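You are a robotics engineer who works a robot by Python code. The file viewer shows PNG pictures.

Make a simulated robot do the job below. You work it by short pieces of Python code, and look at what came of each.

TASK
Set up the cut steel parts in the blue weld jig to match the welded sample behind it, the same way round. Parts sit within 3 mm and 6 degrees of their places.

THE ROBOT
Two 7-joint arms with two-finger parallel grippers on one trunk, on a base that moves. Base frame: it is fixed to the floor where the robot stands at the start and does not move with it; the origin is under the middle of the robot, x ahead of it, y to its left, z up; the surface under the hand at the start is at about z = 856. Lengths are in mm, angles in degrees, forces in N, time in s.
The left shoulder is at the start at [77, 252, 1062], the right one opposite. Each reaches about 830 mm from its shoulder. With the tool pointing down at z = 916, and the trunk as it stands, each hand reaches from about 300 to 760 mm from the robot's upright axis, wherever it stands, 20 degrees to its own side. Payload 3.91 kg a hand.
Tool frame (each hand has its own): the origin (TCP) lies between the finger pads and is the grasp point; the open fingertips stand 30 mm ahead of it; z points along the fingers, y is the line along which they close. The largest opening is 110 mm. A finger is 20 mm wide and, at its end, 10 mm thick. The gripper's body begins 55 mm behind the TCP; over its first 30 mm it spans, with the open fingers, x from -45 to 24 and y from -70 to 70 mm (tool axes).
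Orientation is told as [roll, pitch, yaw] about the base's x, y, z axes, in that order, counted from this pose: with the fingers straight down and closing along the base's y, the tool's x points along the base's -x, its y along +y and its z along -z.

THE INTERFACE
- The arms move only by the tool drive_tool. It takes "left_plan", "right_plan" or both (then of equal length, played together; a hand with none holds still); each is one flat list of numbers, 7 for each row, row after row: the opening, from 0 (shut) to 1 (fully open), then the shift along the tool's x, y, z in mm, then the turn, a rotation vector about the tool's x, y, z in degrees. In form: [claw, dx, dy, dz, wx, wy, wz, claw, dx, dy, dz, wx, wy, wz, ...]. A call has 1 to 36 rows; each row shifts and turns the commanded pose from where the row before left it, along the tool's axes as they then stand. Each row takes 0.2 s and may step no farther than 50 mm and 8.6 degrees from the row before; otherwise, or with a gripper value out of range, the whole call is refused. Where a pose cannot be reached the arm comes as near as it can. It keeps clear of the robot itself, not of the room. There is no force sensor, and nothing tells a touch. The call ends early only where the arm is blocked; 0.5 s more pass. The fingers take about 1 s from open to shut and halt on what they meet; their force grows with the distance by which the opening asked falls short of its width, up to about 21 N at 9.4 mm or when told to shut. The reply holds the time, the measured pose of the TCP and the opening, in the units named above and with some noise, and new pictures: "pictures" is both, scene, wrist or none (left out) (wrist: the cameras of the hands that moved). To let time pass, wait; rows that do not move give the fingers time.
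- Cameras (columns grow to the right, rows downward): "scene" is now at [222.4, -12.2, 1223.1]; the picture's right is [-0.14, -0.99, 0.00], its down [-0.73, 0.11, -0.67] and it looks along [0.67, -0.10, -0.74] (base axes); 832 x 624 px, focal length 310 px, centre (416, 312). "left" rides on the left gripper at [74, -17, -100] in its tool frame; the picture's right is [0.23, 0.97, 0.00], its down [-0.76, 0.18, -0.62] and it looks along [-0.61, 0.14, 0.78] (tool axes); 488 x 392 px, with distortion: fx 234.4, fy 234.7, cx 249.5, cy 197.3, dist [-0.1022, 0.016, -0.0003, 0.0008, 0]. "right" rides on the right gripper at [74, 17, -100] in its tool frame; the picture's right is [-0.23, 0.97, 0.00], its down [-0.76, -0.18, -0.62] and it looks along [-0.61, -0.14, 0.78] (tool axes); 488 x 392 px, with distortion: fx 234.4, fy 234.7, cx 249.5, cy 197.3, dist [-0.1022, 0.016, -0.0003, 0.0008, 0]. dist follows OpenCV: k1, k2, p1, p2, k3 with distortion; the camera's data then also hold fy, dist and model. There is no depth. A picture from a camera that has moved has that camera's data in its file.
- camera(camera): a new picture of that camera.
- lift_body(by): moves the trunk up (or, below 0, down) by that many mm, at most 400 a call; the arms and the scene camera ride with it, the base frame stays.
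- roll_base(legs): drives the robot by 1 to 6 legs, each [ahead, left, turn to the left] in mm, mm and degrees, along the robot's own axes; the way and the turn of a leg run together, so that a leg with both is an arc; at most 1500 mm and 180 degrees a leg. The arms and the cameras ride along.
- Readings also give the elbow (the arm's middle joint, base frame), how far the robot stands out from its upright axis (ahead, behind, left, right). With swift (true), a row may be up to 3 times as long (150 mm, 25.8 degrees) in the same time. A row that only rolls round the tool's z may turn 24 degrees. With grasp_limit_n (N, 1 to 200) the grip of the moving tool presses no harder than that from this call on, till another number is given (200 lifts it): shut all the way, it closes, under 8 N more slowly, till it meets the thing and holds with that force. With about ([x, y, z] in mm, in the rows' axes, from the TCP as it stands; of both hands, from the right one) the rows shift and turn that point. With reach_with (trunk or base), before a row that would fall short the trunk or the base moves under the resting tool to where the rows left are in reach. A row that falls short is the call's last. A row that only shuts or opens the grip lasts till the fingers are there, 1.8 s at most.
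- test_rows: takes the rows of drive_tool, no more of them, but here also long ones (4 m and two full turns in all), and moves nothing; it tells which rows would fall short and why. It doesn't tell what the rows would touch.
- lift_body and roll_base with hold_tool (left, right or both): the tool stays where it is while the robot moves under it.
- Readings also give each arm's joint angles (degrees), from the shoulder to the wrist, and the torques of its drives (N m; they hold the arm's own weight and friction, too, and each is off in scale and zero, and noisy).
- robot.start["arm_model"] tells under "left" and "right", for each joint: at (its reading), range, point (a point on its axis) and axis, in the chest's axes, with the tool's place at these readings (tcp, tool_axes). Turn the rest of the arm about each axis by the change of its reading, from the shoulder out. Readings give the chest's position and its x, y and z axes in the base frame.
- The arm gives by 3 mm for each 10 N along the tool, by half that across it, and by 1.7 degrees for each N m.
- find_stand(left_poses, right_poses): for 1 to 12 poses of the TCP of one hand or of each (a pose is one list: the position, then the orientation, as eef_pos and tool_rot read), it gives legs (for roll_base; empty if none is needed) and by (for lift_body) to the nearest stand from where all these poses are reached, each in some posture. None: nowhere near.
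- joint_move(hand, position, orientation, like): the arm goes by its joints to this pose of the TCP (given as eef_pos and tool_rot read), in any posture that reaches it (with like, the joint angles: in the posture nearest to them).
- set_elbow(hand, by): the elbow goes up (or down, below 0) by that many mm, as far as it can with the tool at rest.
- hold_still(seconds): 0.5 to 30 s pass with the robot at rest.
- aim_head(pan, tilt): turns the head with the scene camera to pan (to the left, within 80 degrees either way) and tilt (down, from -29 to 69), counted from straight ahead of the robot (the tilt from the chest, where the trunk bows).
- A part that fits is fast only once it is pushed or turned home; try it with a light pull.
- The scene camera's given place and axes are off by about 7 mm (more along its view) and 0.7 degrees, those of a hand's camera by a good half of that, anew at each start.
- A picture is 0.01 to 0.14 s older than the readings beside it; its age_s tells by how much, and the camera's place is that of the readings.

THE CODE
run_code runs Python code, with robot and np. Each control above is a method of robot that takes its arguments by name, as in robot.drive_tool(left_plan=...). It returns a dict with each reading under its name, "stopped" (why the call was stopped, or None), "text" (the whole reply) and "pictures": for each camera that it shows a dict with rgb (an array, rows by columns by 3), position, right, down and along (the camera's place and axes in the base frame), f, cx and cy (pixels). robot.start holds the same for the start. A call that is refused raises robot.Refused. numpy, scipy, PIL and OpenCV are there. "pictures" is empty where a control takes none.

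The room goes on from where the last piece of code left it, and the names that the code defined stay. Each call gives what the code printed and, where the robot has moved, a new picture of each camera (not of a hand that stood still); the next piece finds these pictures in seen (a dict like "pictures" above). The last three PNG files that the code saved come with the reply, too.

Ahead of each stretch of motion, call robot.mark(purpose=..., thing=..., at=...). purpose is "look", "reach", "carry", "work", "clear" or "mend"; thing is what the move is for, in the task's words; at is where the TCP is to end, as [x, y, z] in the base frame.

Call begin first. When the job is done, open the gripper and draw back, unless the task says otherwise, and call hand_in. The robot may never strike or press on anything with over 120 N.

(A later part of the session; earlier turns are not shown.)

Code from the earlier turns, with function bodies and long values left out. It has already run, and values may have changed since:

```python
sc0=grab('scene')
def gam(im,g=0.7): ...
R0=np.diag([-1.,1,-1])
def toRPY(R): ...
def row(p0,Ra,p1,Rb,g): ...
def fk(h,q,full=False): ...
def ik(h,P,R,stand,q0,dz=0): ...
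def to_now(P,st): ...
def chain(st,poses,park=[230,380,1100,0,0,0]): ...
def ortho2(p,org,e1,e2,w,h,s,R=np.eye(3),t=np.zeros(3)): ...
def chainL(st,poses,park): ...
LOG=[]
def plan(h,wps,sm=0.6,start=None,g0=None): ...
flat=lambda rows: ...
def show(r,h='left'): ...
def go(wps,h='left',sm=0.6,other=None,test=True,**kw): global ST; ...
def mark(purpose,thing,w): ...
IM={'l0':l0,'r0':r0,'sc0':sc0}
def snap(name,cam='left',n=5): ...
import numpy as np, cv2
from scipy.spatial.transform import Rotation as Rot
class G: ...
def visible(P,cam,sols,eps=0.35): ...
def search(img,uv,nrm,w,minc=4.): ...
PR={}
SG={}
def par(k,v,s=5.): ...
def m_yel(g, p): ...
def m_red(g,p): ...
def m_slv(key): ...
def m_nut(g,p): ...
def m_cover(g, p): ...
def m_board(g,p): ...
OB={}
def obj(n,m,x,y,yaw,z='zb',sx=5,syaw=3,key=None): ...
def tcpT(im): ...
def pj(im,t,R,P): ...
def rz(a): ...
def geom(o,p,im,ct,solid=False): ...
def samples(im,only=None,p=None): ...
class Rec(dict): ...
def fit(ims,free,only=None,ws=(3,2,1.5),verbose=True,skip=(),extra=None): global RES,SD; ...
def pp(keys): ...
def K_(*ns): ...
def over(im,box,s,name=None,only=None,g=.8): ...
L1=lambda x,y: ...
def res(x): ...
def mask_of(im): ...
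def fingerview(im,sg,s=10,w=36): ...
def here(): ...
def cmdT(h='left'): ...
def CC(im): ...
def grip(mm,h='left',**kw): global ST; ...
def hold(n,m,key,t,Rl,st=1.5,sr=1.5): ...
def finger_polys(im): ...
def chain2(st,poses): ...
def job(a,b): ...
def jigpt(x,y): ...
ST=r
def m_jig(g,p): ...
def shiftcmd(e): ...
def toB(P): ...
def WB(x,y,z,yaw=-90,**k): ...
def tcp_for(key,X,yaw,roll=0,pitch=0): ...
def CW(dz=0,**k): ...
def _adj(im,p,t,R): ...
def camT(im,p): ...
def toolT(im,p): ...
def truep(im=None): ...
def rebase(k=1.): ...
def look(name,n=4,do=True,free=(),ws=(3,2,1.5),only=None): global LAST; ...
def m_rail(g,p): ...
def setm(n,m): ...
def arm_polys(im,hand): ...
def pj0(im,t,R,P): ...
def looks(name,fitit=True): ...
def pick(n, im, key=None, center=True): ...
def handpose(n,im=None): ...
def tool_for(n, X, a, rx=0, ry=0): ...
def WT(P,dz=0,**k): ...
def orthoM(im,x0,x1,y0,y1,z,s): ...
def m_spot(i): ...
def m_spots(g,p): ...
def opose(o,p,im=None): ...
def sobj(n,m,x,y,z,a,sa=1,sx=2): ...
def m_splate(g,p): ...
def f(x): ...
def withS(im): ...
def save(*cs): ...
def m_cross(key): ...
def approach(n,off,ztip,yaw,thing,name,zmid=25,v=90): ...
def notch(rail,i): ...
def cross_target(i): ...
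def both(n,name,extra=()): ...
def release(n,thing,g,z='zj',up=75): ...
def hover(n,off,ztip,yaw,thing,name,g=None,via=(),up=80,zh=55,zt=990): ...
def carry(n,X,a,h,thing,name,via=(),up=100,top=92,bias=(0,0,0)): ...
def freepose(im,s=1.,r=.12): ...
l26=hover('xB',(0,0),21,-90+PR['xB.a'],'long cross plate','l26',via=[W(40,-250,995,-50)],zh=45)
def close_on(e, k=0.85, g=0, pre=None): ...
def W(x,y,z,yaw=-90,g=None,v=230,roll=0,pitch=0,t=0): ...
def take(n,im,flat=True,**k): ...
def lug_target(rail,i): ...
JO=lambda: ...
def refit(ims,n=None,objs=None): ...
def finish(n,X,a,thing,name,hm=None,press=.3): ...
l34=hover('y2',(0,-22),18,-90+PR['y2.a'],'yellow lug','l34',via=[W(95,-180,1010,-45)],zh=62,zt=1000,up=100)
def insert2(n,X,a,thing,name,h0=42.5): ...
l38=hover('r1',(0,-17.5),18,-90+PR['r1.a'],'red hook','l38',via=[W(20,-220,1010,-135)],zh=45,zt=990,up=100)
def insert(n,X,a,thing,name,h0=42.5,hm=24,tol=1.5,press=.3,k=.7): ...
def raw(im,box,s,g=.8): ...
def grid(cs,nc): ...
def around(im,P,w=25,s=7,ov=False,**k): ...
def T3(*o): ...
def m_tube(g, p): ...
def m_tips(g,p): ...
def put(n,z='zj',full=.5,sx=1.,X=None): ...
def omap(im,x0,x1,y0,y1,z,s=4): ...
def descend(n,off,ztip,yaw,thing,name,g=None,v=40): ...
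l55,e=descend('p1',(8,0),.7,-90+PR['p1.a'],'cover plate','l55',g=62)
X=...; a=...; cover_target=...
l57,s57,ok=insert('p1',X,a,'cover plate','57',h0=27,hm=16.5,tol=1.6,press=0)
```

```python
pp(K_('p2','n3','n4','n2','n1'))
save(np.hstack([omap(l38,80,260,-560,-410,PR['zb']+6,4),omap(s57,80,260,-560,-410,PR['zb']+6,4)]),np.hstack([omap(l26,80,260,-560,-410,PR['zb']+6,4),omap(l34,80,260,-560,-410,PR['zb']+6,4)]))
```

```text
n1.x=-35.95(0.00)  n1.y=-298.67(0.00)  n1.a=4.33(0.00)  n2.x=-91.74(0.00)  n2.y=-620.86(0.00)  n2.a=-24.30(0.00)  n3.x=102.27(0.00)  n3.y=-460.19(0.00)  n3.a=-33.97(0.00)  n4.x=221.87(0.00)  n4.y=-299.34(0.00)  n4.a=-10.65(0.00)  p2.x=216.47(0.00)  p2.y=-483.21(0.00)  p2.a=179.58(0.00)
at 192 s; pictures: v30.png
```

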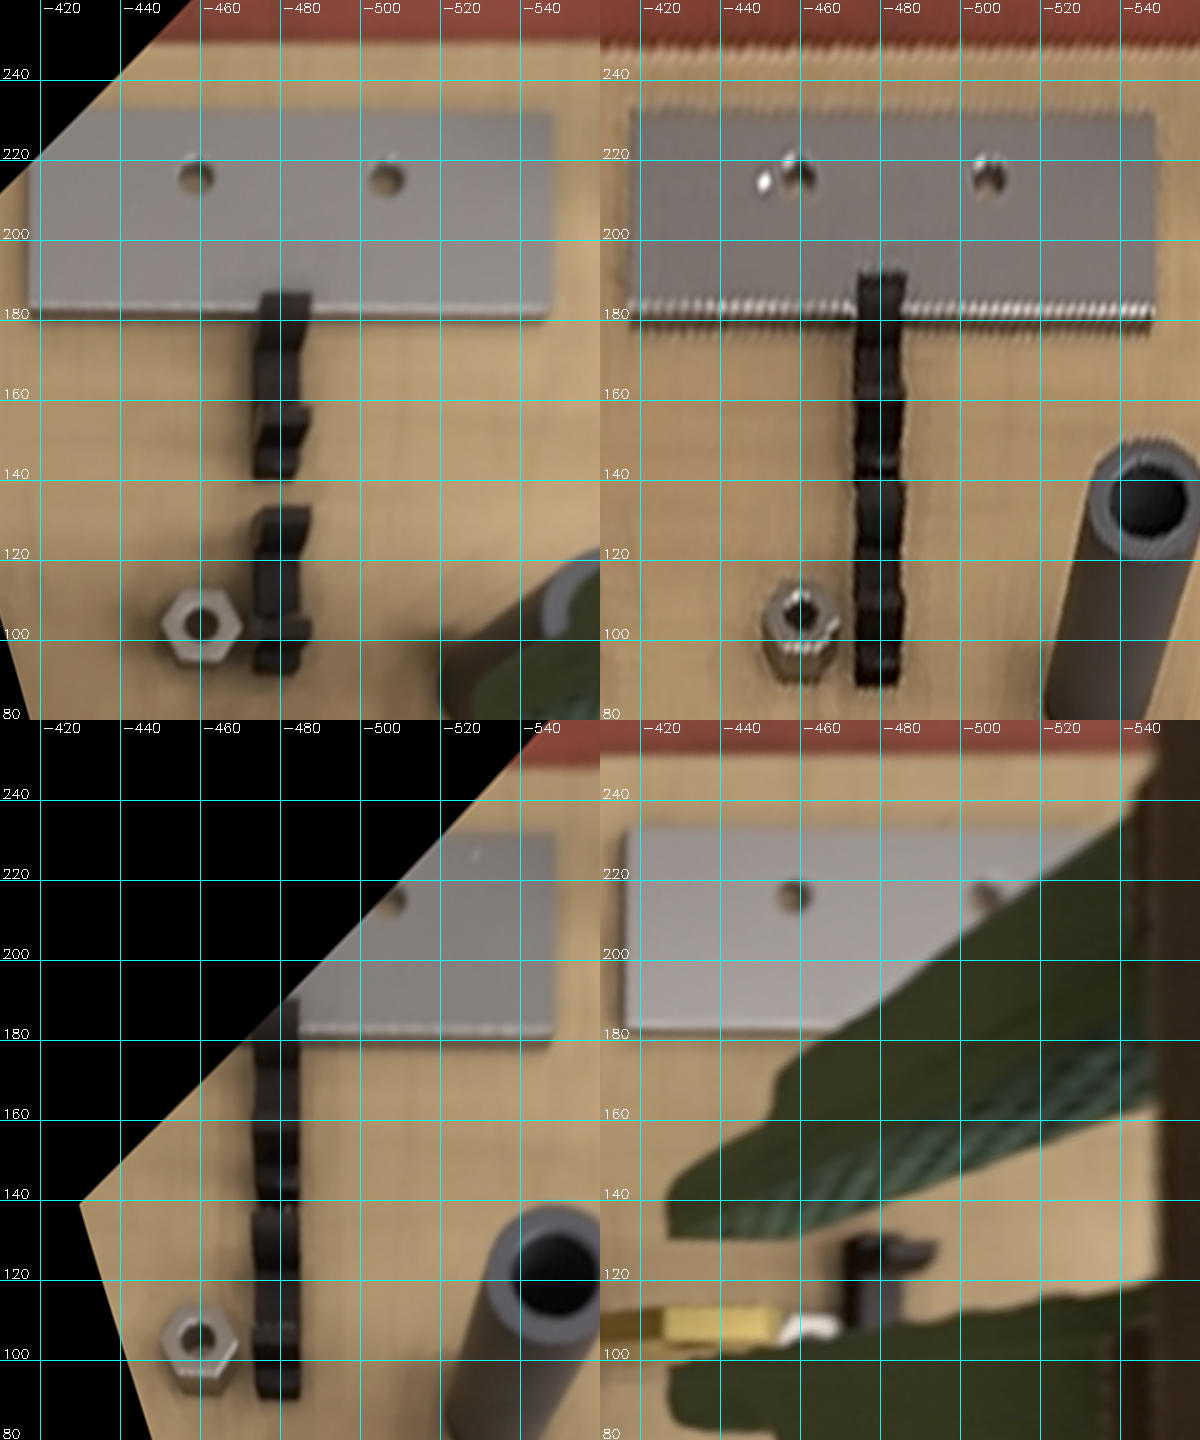

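```python
release('p1','cover plate',62,up=70);shiftcmd([-1,0,1,0,0,0])
l58=hover('p2',(8,16),.7,-90+PR['p2.a']-180,'cover plate','l58',g=64,via=[W(120,-310,1000,-45)],zh=34,zt=975,up=70)
save(over(l58,(60,0,460,250),3))
```

```text
t 192.7 stop None T [  4.44 -96.31 935.7 ] rot [-0.5   0.    0.29] grip 61.7 err [-2.72 -0.29 -2.22  0.27  0.01  0.12] q [120.0, 98.7, -74.8, 124.9, 98.3, -100.0, 41.6]
t 196.8 stop None T [ 208.16 -499.41  920.1 ] rot [  0.2    0.2  -90.51] grip 63.7 err [-0.18 -0.28 -1.07  0.2   0.2  -0.09] q [124.4, 19.1, -84.9, 65.5, 89.3, -96.1, -29.8]
l58 true [ 207.19 -500.55  921.44    0.21    0.14  -90.35] true-cmd [-1.17 -1.4   0.27  0.21  0.14  0.07] adj [-1.37 -0.59  0.96 -0.    0.01  0.17] res {'s3': (75, 0.17), 'n3': (50, 0.35), 'p2': (103, 0.18)}
p2.x=216.58(0.09)  p2.y=-483.08(0.15)  p2.a=179.55(0.10)
at 197 s; pictures: scene, left, v31.png
```

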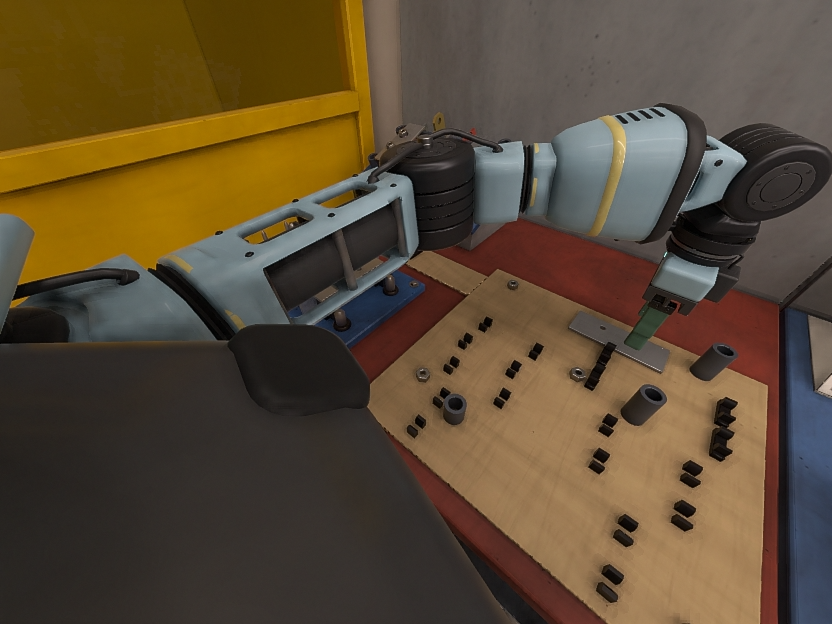

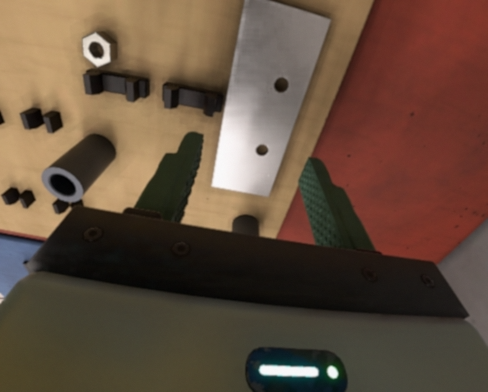

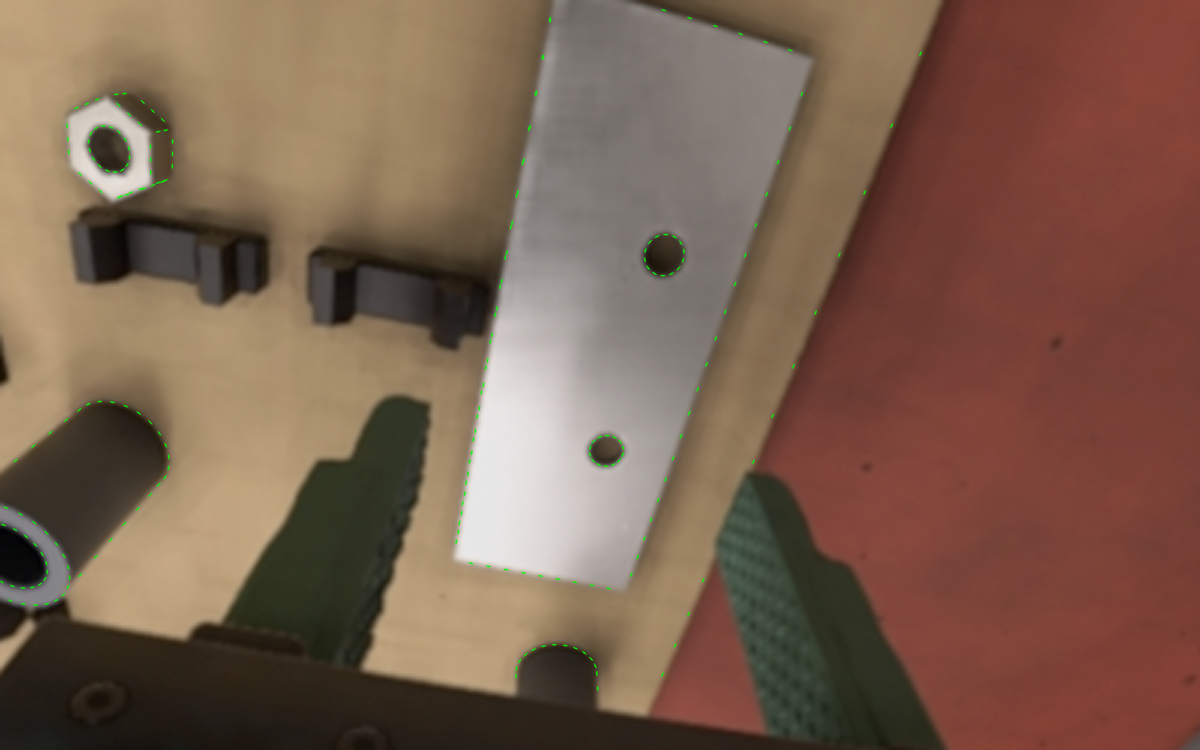

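```python
l59,e=descend('p2',(8,16.5),.5,-90+PR['p2.a']-180,'cover plate','l59',g=62)
if np.abs(e[:2]).max()<3.2 and -1<e[2]<1.0:
    close_on(e*[1,0,0],pre=57)
    if 46<ST['left_grip_width']<51:
        take('p2',l59,flat=False,y=8.3)
        X,a=cover_target(1)
        l60,s60=carry('p2',X,a,33,'cover plate','60',via=[W(130,-200,1000,-45)],up=100,top=58,bias=(2,.5,-1.5))
        save(over(l60,(60,0,460,250),3),over(s60,(190,170,410,320),5))
```

```text
rebase [-1.17 -1.4   0.27  0.21  0.14  0.07]
t 198.2 stop None T [ 210.7  -496.62  886.2 ] rot [ -0.1   -0.1  -90.51] grip 61.7 err [ 2.    3.08 -0.77 -0.1  -0.1  -0.06] q [121.1, 19.6, -85.3, 65.5, 87.4, -93.4, -30.3]
l59 true [ 208.99 -498.08  886.46   -0.11   -0.11  -90.3 ] true-cmd [ 0.54  1.44 -0.51 -0.11 -0.11  0.15] adj [-0.35  0.63  1.52  0.11 -0.03  0.27] res {'s3': (63, 0.16), 'n3': (50, 0.46), 'p2': (103, 0.24)}
grasp error [ 0.54  1.44 -0.51] [21.07, 0.45, 7.08, 0.86, 0.01, 0.05, 0.06] [22.54, 0.2, 6.79, 0.31, -0.06, 0.02, -0.01]
t 199.2 stop None T [ 210.38 -496.79  886.2 ] rot [  0.    -0.1  -90.51] grip 49.5 err [ 1.7   2.88 -0.77  0.   -0.1  -0.06] q [121.1, 19.6, -85.3, 65.8, 87.3, -93.3, -30.1]
in hand [15.1   7.57 29.94]
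angles [ 0.11  0.11 90.15]
t 203.9 stop None T [ 21.34  98.56 967.4 ] rot [ 0.1   0.1  -0.11] grip 49.5 err [ 1.76  2.15 -3.31  0.21  0.1  -0.19] q [129.7, 103.9, -78.1, 93.5, 89.4, -109.1, 3.6]
l60 true [ 22.57  98.12 968.01   0.03   0.31  -0.01] true-cmd [ 3.16  1.56 -2.7   0.14  0.31 -0.09] adj [ 2.29 -0.18 -0.36  0.05  0.14 -0.07] res {'jig': (39, 0.25), 's1': (38, 0.44), 'railA': (61, 0.27), 'railB': (29, 0.29), 'xS': (83, 0.27), 'y2': (31, 0.22), 'r2': (56, 0.21), 't2': (43, 0.19), 't1': (46, 0.15), 'p1': (30, 0.94), 'p2': (85, 0.2)}
p2h.x=15.21(0.06)  p2h.y=8.27(0.06)  p2h.z=30.08(0.14)  p2h.rx=0.04(0.17)  p2h.ry=0.73(0.43)  p2h.a=0.02(0.08)
part [  7.2  106.39 937.95  -0.26   0.86 -90.  ]
want [  6.3  105.28 906.25] -89.91542368394805
at 204 s; pictures: scene, left, v32.png
```

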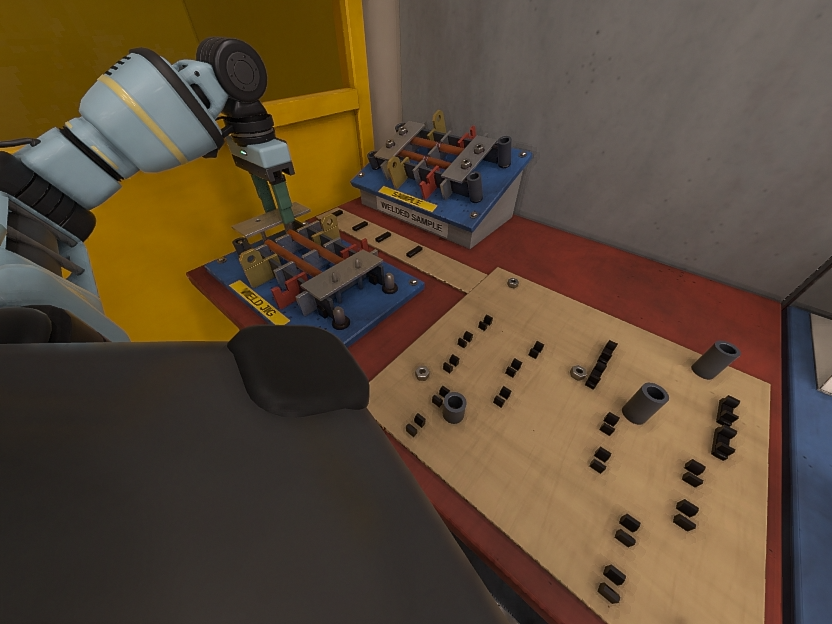

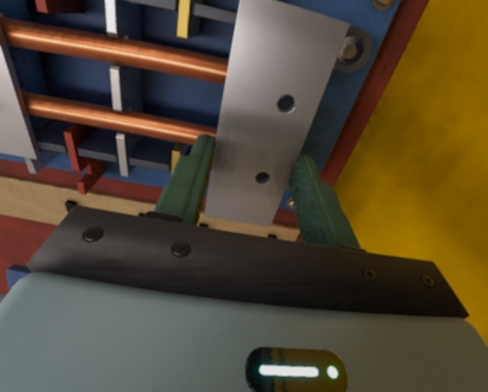

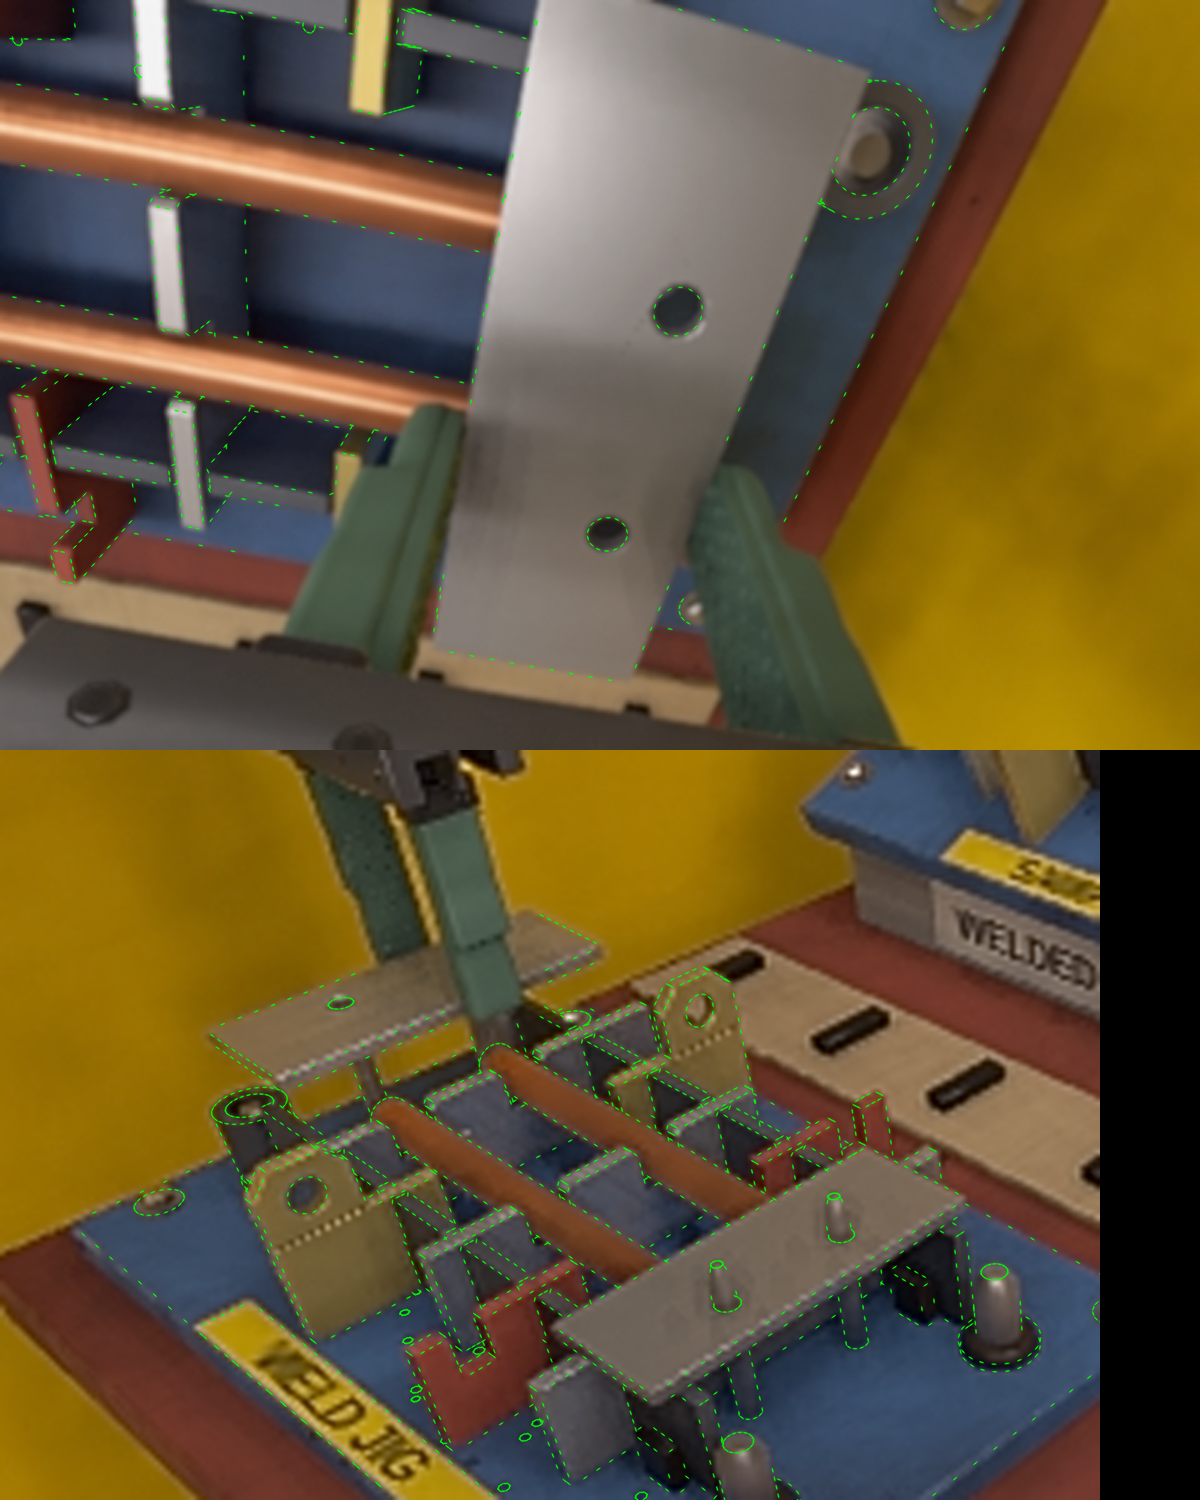

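```python
SG['p2h.ry']=.4
l61,s61,ok=insert('p2',X,a,'cover plate','61',h0=26,hm=16.5,tol=1.6,press=-.5,k=.8);print(ok)
save(over(l61,(160,0,400,220),4),over(s61,(210,180,370,300),6))
```

```text
rebase [ 3.16  1.54 -2.77  0.13  0.3  -0.09]
t 205.5 stop None T [ 20.84  97.4  954.1 ] rot [-1.   -0.2  -0.01] grip 49.5 err [-0.85 -0.37  1.16 -0.16 -0.24 -0.08] q [128.9, 104.8, -79.8, 93.7, 90.5, -106.1, 3.2]
l61a true [ 22.49  98.07 954.1   -1.05  -0.07  -0.03] true-cmd [ 0.77  0.38  1.17 -0.21 -0.11 -0.09] adj [ 2.47  0.8   0.9   0.14  0.11 -0.03] res {'jig': (34, 0.3), 's1': (50, 0.32), 'railA': (61, 0.24), 'xS': (78, 0.24), 'r2': (58, 0.18), 't2': (40, 0.21), 't1': (44, 0.15), 'p2': (85, 0.18)}
p2h.x=15.23(0.07)  p2h.y=8.23(0.05)  p2h.z=29.91(0.13)  p2h.rx=-0.06(0.15)  p2h.ry=0.03(0.30)  p2h.a=0.00(0.08)
part [  7.3  105.76 924.     0.01  -0.92 -90.02]
mid error [1.   0.48 1.24] -0.10791645387405424
rebase [ 0.77  0.38  1.13 -0.22 -0.11 -0.09]
t 206.8 stop None T [ 19.46  97.71 935.4 ] rot [-0.2  -0.2   0.09] grip 49.5 err [-2.38  0.23 -1.3  -0.06 -0.14  0.01] q [127.5, 105.9, -81.8, 95.3, 90.0, -102.8, 3.6]
l61b true [ 21.06  97.8  936.49  -0.13  -0.11  -0.03] true-cmd [-0.75  0.52 -0.21  0.01 -0.05 -0.11] adj [ 1.58  0.64 -0.09  0.13  0.09 -0.05] res {'jig': (47, 0.52), 's1': (53, 0.36), 'railA': (57, 0.27), 'railB': (30, 0.36), 'xS': (83, 0.23), 'r2': (46, 0.21), 't2': (36, 0.19), 't1': (37, 0.2), 'p2': (72, 0.36)}
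p2h.x=15.40(0.10)  p2h.y=8.27(0.06)  p2h.z=29.88(0.15)  p2h.rx=0.11(0.17)  p2h.ry=0.17(0.31)  p2h.a=0.01(0.08)
part [  5.72 106.01 906.58   0.23   0.17 -90.01]
end error [-0.58  0.73  0.33] -0.09753482320047624 [2.83, -1.62, 9.22, -0.12, -0.15, -0.19, 0.01]
True
at 207 s; pictures: scene, left, v33.png
```

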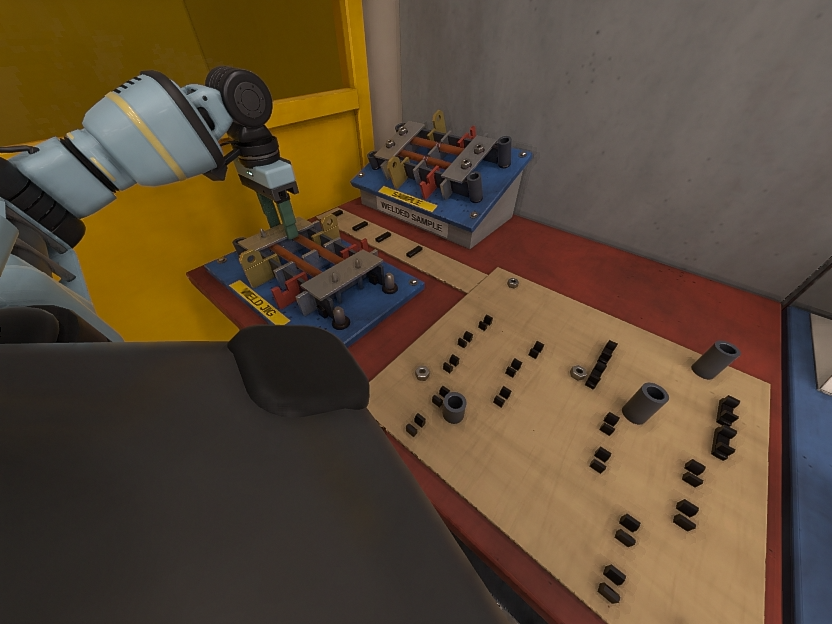

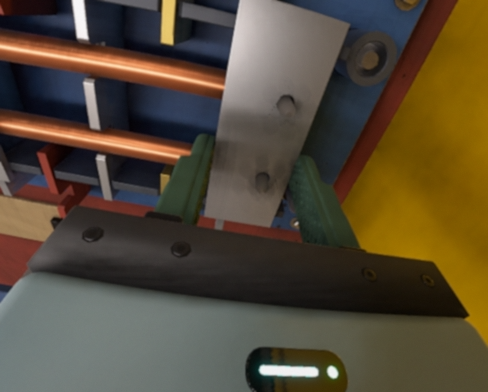

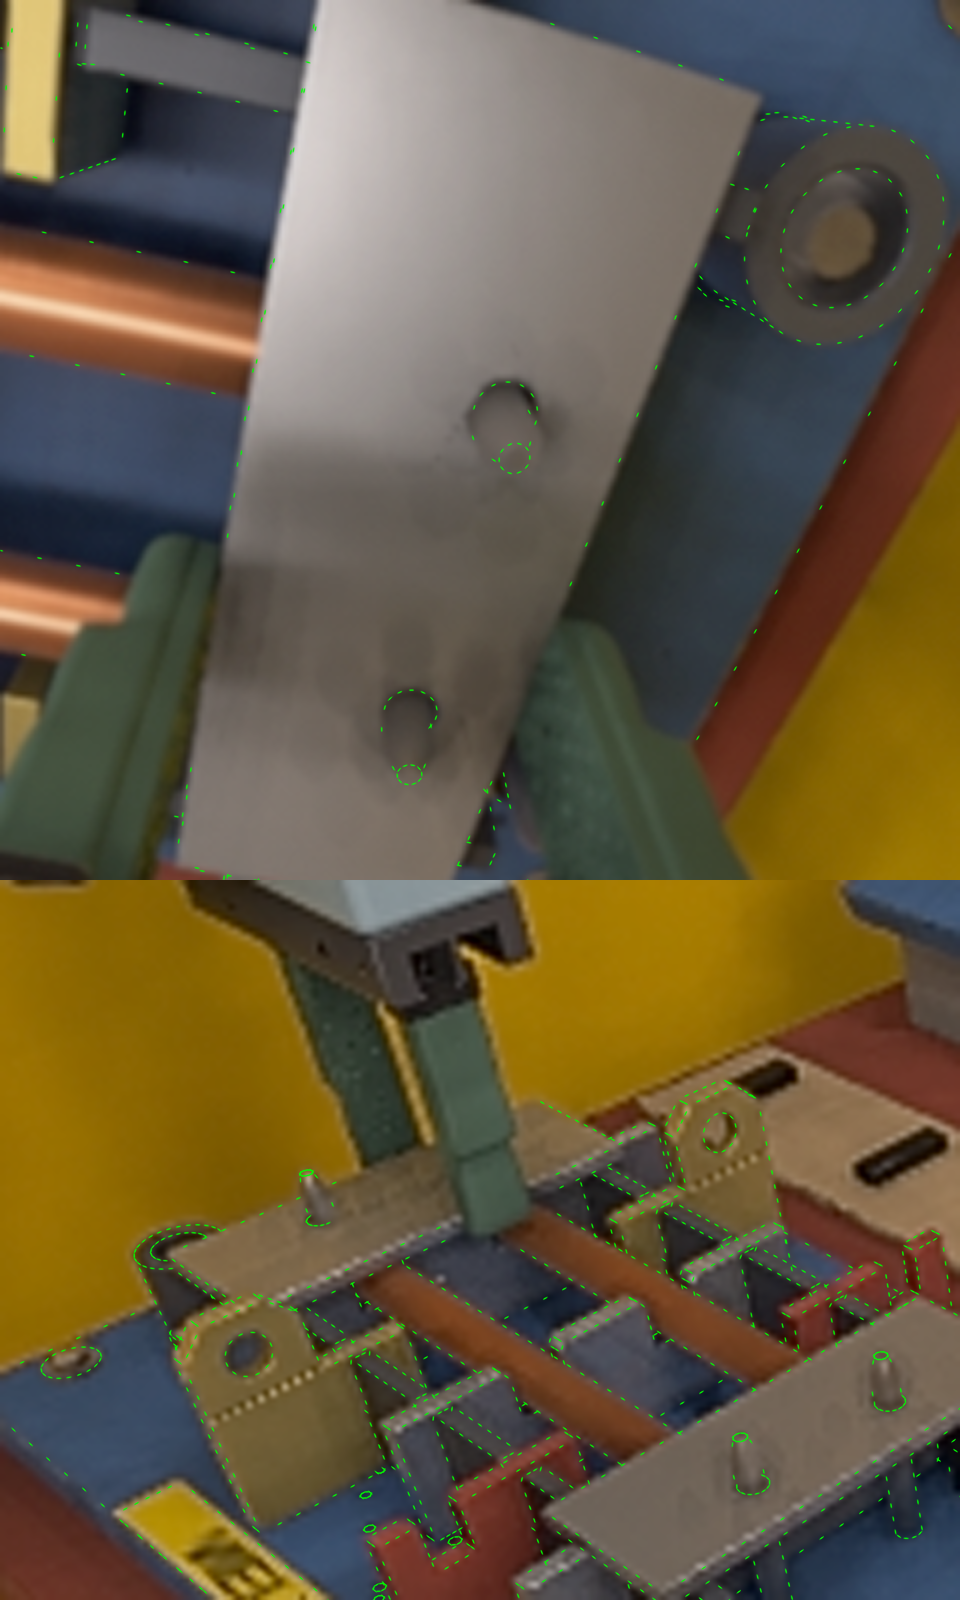

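```python
RS=Rot.from_euler('xyz',[PR['S.rx'],PR['S.ry'],PR['S.a']],degrees=True).as_matrix();tS=np.array([PR['S.x'],PR['S.y'],PR['S.z']])
SC=[im for n,im in IM.items() if im['cam']=='scene' and im.get('hand') is not None and 'obs' in im]
def stack(ims,P,ref,w=11,s=16,sig=.33):
    # splat the pixels of many pictures round the point P into the view of ref
    ct,cR=camT(ref,PR);u0=pj(ref,ct,cR,P[None])[0];N=2*w*s;acc=np.zeros((N,N,3));wt=np.zeros((N,N));n=0;patch0=None
    for im in [ref]+[i for i in ims if i is not ref]:
        ct,cR=camT(im,PR);u=pj(im,ct,cR,P[None])[0];i,j=int(round(u[1])),int(round(u[0]))
        if mask_of(im)[i-w:i+w,j-w:j+w].any() and im is not ref: continue
        pa=cv2.getRectSubPix(im['rgb'].astype(np.float32),(2*w+1,2*w+1),(float(u[0]),float(u[1])))
        if patch0 is None: patch0=pa
        if np.corrcoef(pa.ravel(),patch0.ravel())[0,1]<.85: continue
        g=patch0.mean()/pa.mean();n+=1
        Y,X=np.mgrid[i-w-1:i+w+2,j-w-1:j+w+2];a=np.round((X-u[0]+w)*s).astype(int);b=np.round((Y-u[1]+w)*s).astype(int);ok=(a>=0)&(a<N)&(b>=0)&(b<N)
        np.add.at(acc,(b[ok],a[ok]),im['rgb'][Y[ok],X[ok]]*g);np.add.at(wt,(b[ok],a[ok]),1)
    o=cv2.GaussianBlur(acc,(0,0),sig*s)/np.maximum(cv2.GaussianBlur(wt,(0,0),sig*s),1e-9)[...,None];print(n,end=' ')
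    return gam(np.clip(o,0,255),.8),u0
def hexdraw(c,im,u0,X,R,ang,w,s,col):
    ct,cR=camT(im,PR);a=np.radians(ang+60*np.arange(6))
    for z in(0,PR['nH']):
        q=(pj(im,ct,cR,np.c_[PR['nR']*np.cos(a),PR['nR']*np.sin(a),np.full(6,z)]@R.T+X)-u0+w)*s
        for p in q: cv2.circle(c,tuple(p.round().astype(int).tolist()),3,col,-1)
cs=[];cs2=[];cs3=[]
for a_,b_ in((-1,1),(1,1),(-1,-1),(1,-1)):
    X=tS+RS@[24*a_,104.8*b_,45];P=X+RS@[0,0,5]
    c,u0=stack(SC,P,s61);cs.append(c.copy());hexdraw(c,s61,u0,X,RS,0,11,16,(255,0,0));hexdraw(c,s61,u0,X,RS,30,11,16,(0,255,0));cs2.append(c)
    ct,cR=camT(sc0,PR);u0=pj(sc0,ct,cR,P[None])[0];M=np.array([[1/16,0,u0[0]-11],[0,1/16,u0[1]-11]])
    c=gam(cv2.warpAffine(sc0['rgb'],M,(352,352),flags=cv2.INTER_LANCZOS4|cv2.WARP_INVERSE_MAP),.8).copy();hexdraw(c,sc0,u0,X,RS,0,11,16,(255,0,0));hexdraw(c,sc0,u0,X,RS,30,11,16,(0,255,0));cs3.append(c)
save(grid(cs+cs2+cs3,4))
```

```text
36 39 39 40
at 207 s; pictures: v34.png
```

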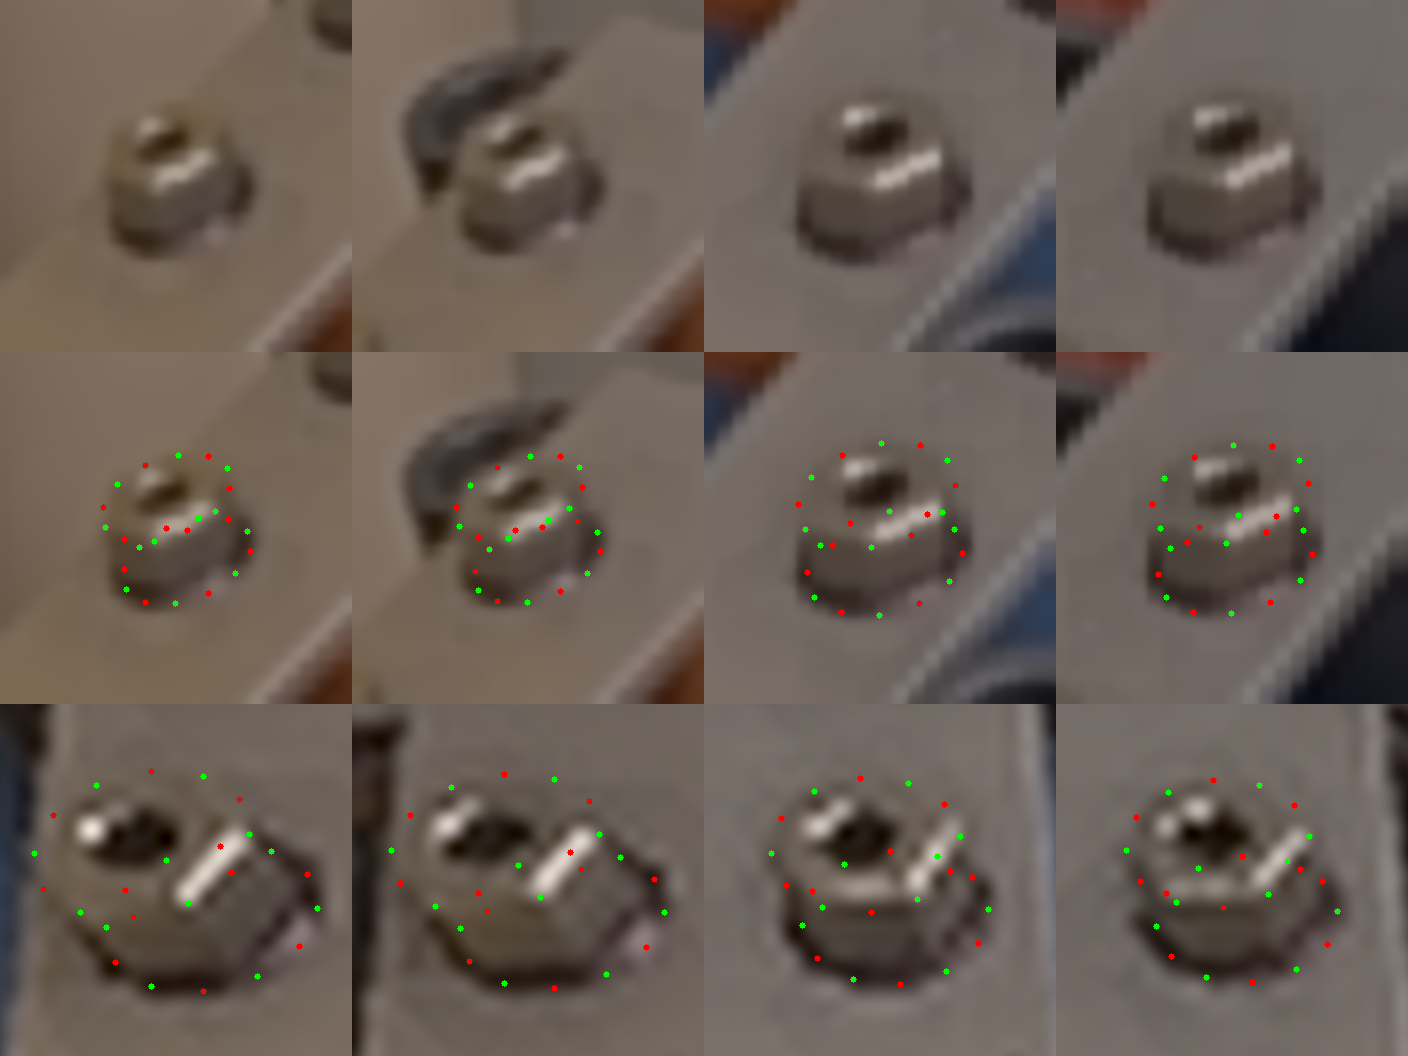

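```python
def nutyaw(n,near=-85):
    y=PR[n+'.a']+30-90;return y+60*round((near-y)/60)
release('p2','cover plate',57,up=70);shiftcmd([-2.5,-1,1.5,0,0,0])
l62=hover('n4',(0,0),1.5,nutyaw('n4'),'nut','l62',g=30,via=[W(130,-120,1000,-38)],zh=28,zt=970,up=70)
save(over(l62,(150,40,380,220),4))
```

```text
t 207.3 stop None T [ 18.96  97.65 935.4 ] rot [-0.1  -0.2   0.09] grip 56.9 err [-2.88  0.13 -1.3   0.04 -0.14  0.01] q [127.4, 106.0, -81.8, 95.4, 90.0, -102.8, 3.6]
t 211.0 stop None T [ 222.91 -300.25  914.4 ] rot [ -0.1    0.   -70.51] grip 30.5 err [ 1.11 -0.81 -1.57 -0.1   0.    0.14] q [121.8, 46.3, -82.6, 79.7, 88.5, -97.0, -22.9]
l62 true [ 222.66 -301.1   914.94    0.04    0.09  -70.49] true-cmd [ 0.79 -1.75 -1.03  0.04  0.09  0.16] adj [ 0.6   0.22  1.24 -0.03  0.04  0.08] res {'n3': (37, 0.19), 'n4': (49, 0.16)}
n4.x=222.11(0.18)  n4.y=-298.94(0.16)  n4.a=-11.32(1.74)
at 211 s; pictures: scene, left, v35.png
```

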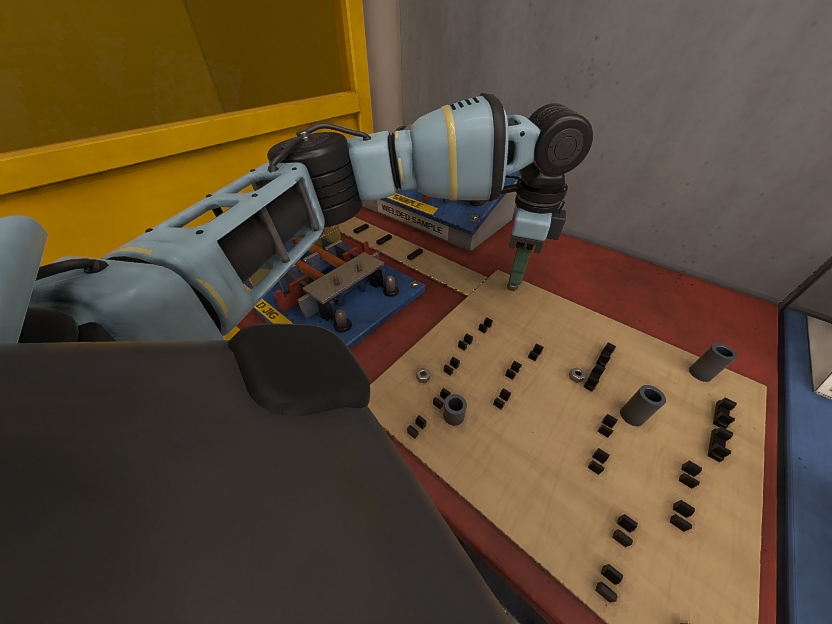

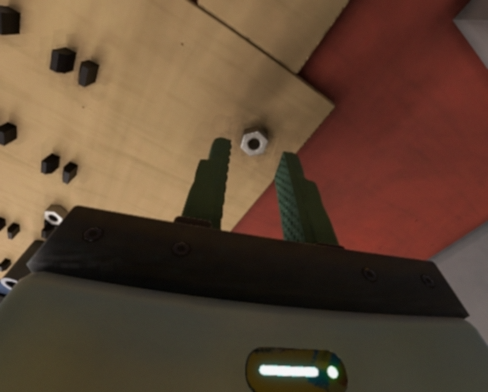

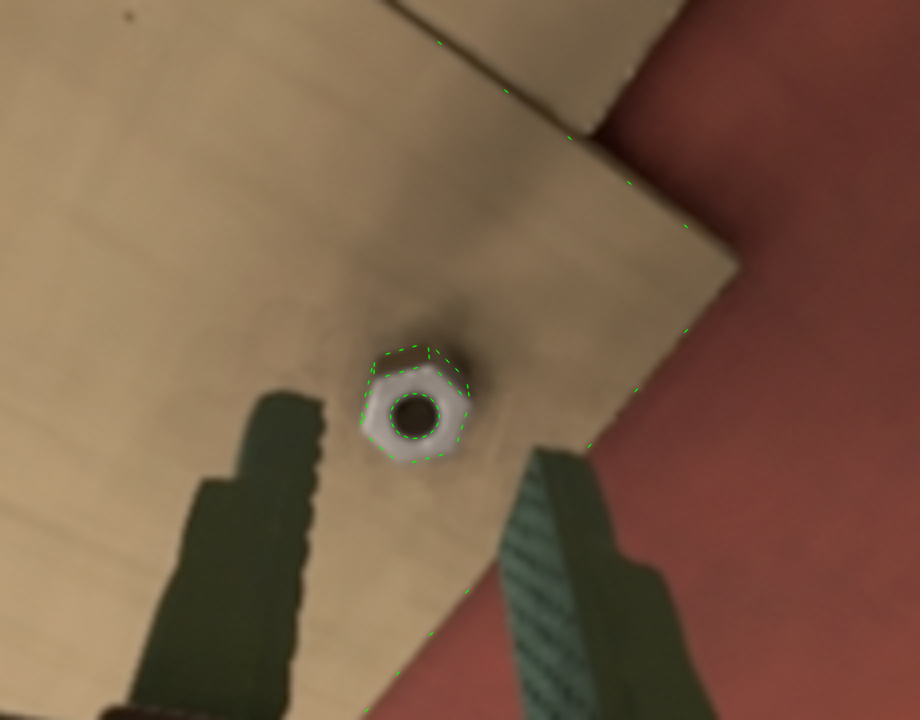

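```python
def take_round(n,im,flats=True):
    t,R=toolT(im,PR);X,Ro=opose(OB[n],PR,im);tl=R.T@(X-t);print('in hand',tl);tl[1]=.3
    e=toRPY(R);up=R.T@[0,0,1.];b=np.degrees(np.arctan2(up[0],-up[2]))
    Rl=Rot.from_euler('y',-b,degrees=True).as_matrix()@R0
    m=OB.pop(n)['m'];hold(n,m,n+'h',tl,Rl,1.,.3);SG[n+'h.z']=.5;SG[n+'h.y']=.4;SG[n+'h.ry']=.6;SG[n+'h.a']=1. if flats else .01
def nut_target(a_,b_): return np.r_[jigpt(a_*PR['ph'],b_*PR['qy']),PR['zj']+45],-90+PR['jig.a']
def getnut(n,name,a_,b_,via,off=(0,0),near=-85,bias=(0,0,0)):
    im,e=descend(n,off,1.5,nutyaw(n,near),'nut','l'+name,g=28)
    if np.abs(e[:2]).max()>3.5 or not -2<e[2]<2.8: print('STOP');return None
    t,R=toolT(im,PR);close_on(R[:,1]*(R[:,1]@e),pre=24)
    if not 14.5<ST['left_grip_width']<17.6: print('STOP width');return None
    take_round(n,im);X,a=nut_target(a_,b_)
    im,s=carry(n,X,a,28,'nut',name+'c',via=via,up=95,top=52,bias=bias)
    save(np.hstack([over(im,(170,60,350,220),4),around(s,X,32,10,ov=True)]));return X,a
X,a=getnut('n4','63',1,1,[W(130,-100,1000,-80)],bias=(0,0,-1))
```

```text
rebase [ 0.79 -1.75 -1.03  0.04  0.09  0.16]
t 212.2 stop None T [ 224.25 -295.04  887.6 ] rot [  0.1    0.1  -70.91] grip 27.9 err [ 1.81  4.06 -0.37  0.1   0.1   0.41] q [119.0, 47.0, -82.9, 80.2, 87.1, -94.3, -23.8]
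l63 true [ 222.97 -296.51  887.61    0.02    0.04  -71.02] true-cmd [ 0.86  2.43 -0.36  0.02  0.04  0.29] adj [ 0.84 -0.01  0.15  0.02 -0.01  0.05] res {'n3': (30, 0.24), 'n4': (41, 0.27)}
grasp error [ 0.86  2.43 -0.36] [19.28, 0.79, 8.19, 0.91, 0.05, -0.05, -0.01] [19.98, 0.46, 8.42, -0.17, -0.05, 0.04, -0.05]
t 213.0 stop None T [ 221.5  -296.72  885.5 ] rot [  0.1    0.   -71.31] grip 24.3 err [ 0.46  2.72 -2.47  0.1   0.    0.01] q [118.9, 47.1, -82.9, 80.7, 87.0, -94.3, -23.7]
t 213.6 stop None T [ 221.51 -296.62  885.5 ] rot [  0.1    0.   -71.31] grip 18.4 err [ 0.46  2.82 -2.47  0.1   0.    0.01] q [118.9, 47.1, -82.9, 80.7, 87.0, -94.3, -23.7]
STOP width
Traceback (most recent call last):
  File "code79", line 16, in <module>
    X,a=getnut('n4','63',1,1,[W(130,-100,1000,-80)],bias=(0,0,-1))
    ^^^
TypeError: cannot unpack non-iterable NoneType object
at 214 s; pictures: scene, left
```

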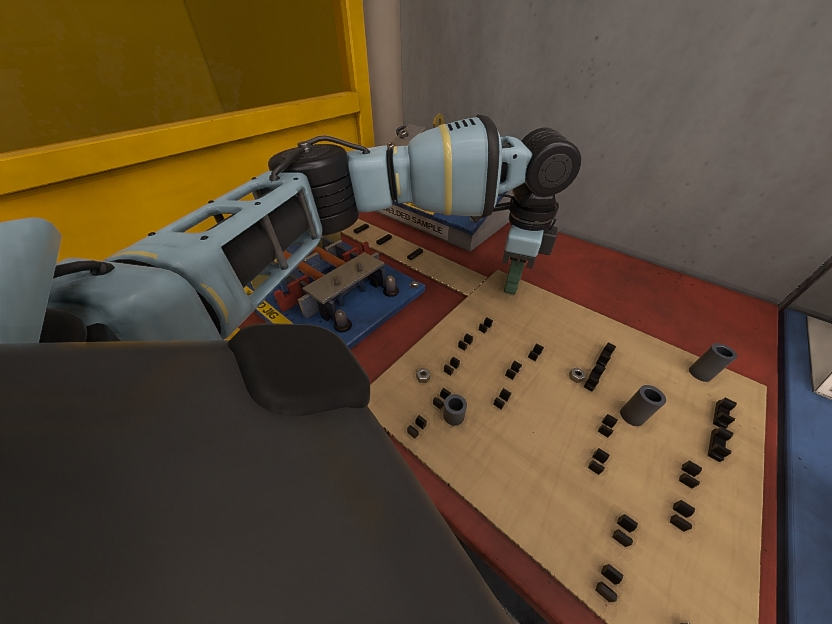

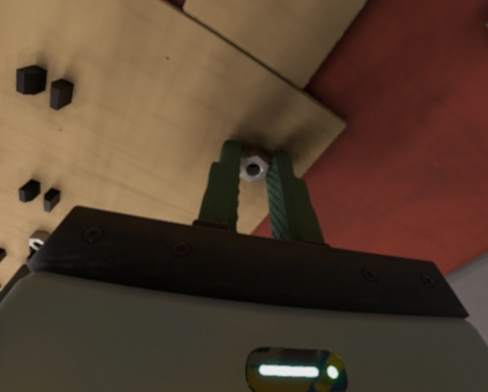

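```python
l64=look('l64',free=K_('n4'));pp(K_('n4'));print(truep(),nutyaw('n4'))
save(np.hstack([raw(IM['l63'],(225,135,290,200),9,.6),raw(l64,(225,135,290,200),9,.6),over(l64,(225,135,290,200),9,g=.6)]))
```

```text
l64 true [ 221.35 -297.88  886.95    0.1    -0.04  -71.43] true-cmd [ 0.53  1.51 -1.03  0.1  -0.04 -0.11] adj [ 0.82  0.48  0.97 -0.02  0.02  0.01] res {'n4': (27, 0.16)}
n4.x=222.04(0.21)  n4.y=-299.13(0.17)  n4.a=-13.55(4.41)
[ 221.35 -297.88  886.95    0.1    -0.04  -71.43] -73.55225438030331
at 214 s; pictures: v36.png
```

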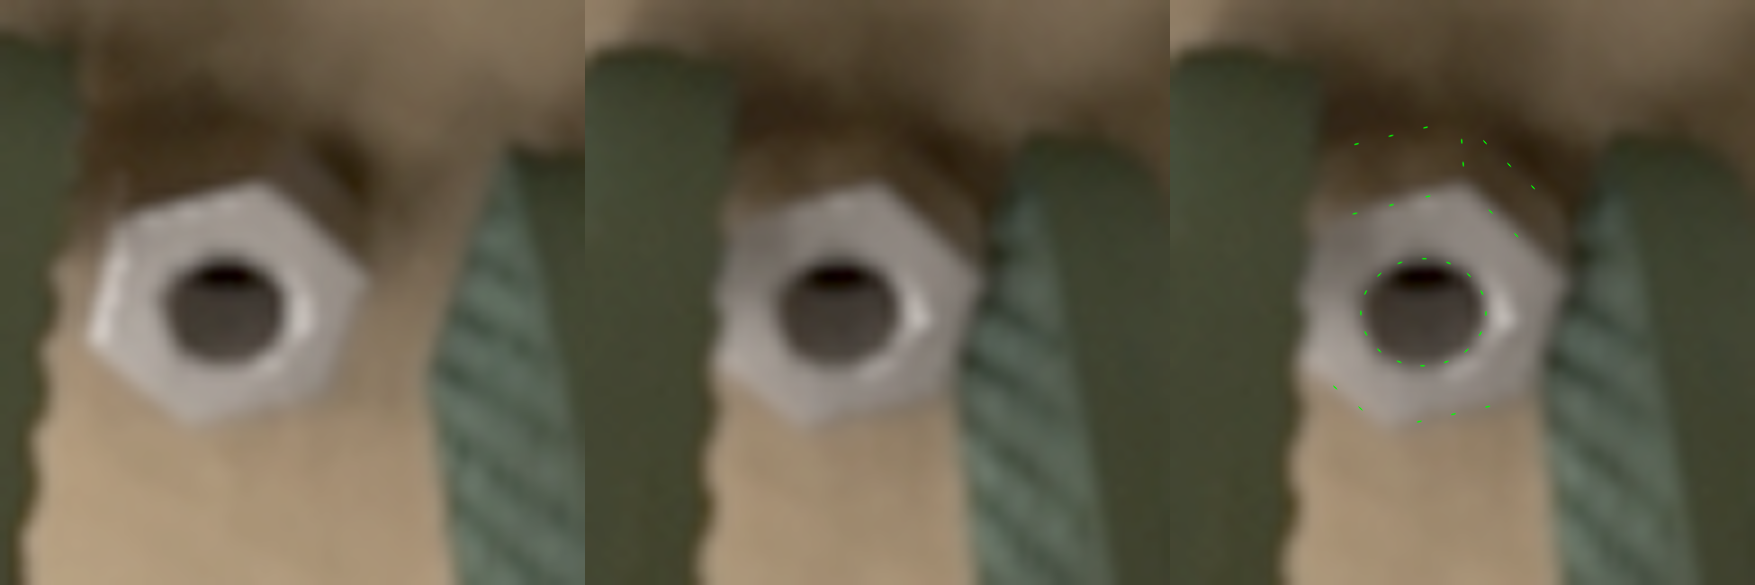

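```python
import inspect
print(cmdT(), truep())
```

```text
[ 220.82 -299.39  887.97    0.      0.    -71.32] [ 221.35 -297.88  886.95    0.1    -0.04  -71.43]
at 214 s; pictures: none, as the robot has not moved
```

```python
def getnut(n,name,a_,b_,via,off=(0,0),near=-85,bias=(0,0,0)):
    im,e=descend(n,off,1.5,nutyaw(n,near),'nut','l'+name,g=28)
    if np.abs(e[:2]).max()>3.5 or not -2<e[2]<2.8: print('STOP');return None
    t,R=toolT(im,PR);close_on(R[:,1]*(R[:,1]@e),pre=24)
    if not 16.5<ST['left_grip_width']<19.5: print('STOP width');return None
    take_round(n,im);X,a=nut_target(a_,b_)
    im,s=carry(n,X,a,28,'nut',name+'c',via=via,up=95,top=52,bias=bias)
    save(np.hstack([over(im,(170,60,350,220),4),around(s,X,32,10,ov=True)]));return X,a
l64=IM['l64'] if 'l64' not in globals() else l64
take_round('n4',l64); X,a=nut_target(1,1); print(X,a)
im,s=carry('n4',X,a,28,'nut','65',via=[W(130,-100,1000,-80)],up=95,top=52,bias=(0,0,-1))
save(np.hstack([over(im,(170,60,350,220),4),around(s,X,32,10,ov=True)]))
print(handpose('n4'))
```

```text
in hand [-1.38  0.21 30.48]
[ 30.31 105.32 911.25] -89.91542368394805
t 217.3 stop None T [ 30.67 111.62 968.2 ] rot [  0.     0.   -89.81] grip 17.8 err [ 0.25  4.94 -2.53  0.    0.04  0.11] q [129.0, 102.4, -79.0, 89.6, 88.3, -107.7, -88.7]
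l65 true [ 30.55 109.2  968.63   0.07   0.08 -89.84] true-cmd [ 0.54  2.48 -2.1   0.07  0.12  0.07] adj [ 0.27  0.37  1.06 -0.03 -0.03 -0.03] res {'jig': (155, 0.15), 's1': (71, 0.42), 'railB': (41, 0.23), 'xA': (26, 0.12), 'y2': (81, 0.32), 'p2': (76, 0.25), 'n4': (30, 0.44)}
n4h.x=-1.24(0.30)  n4h.y=0.28(0.15)  n4h.z=30.29(0.46)  n4h.rx=0.02(0.30)  n4h.ry=-0.17(0.57)  n4h.a=-0.07(0.94)
part [ 30.87 108.01 938.35   0.09  -0.04 -89.91]
want [ 30.31 105.32 911.25] -89.91542368394805
s_65 256 198 | [ 30.87 108.01 938.35   0.09  -0.04 -89.91]
at 217 s; pictures: scene, left, v37.png
```

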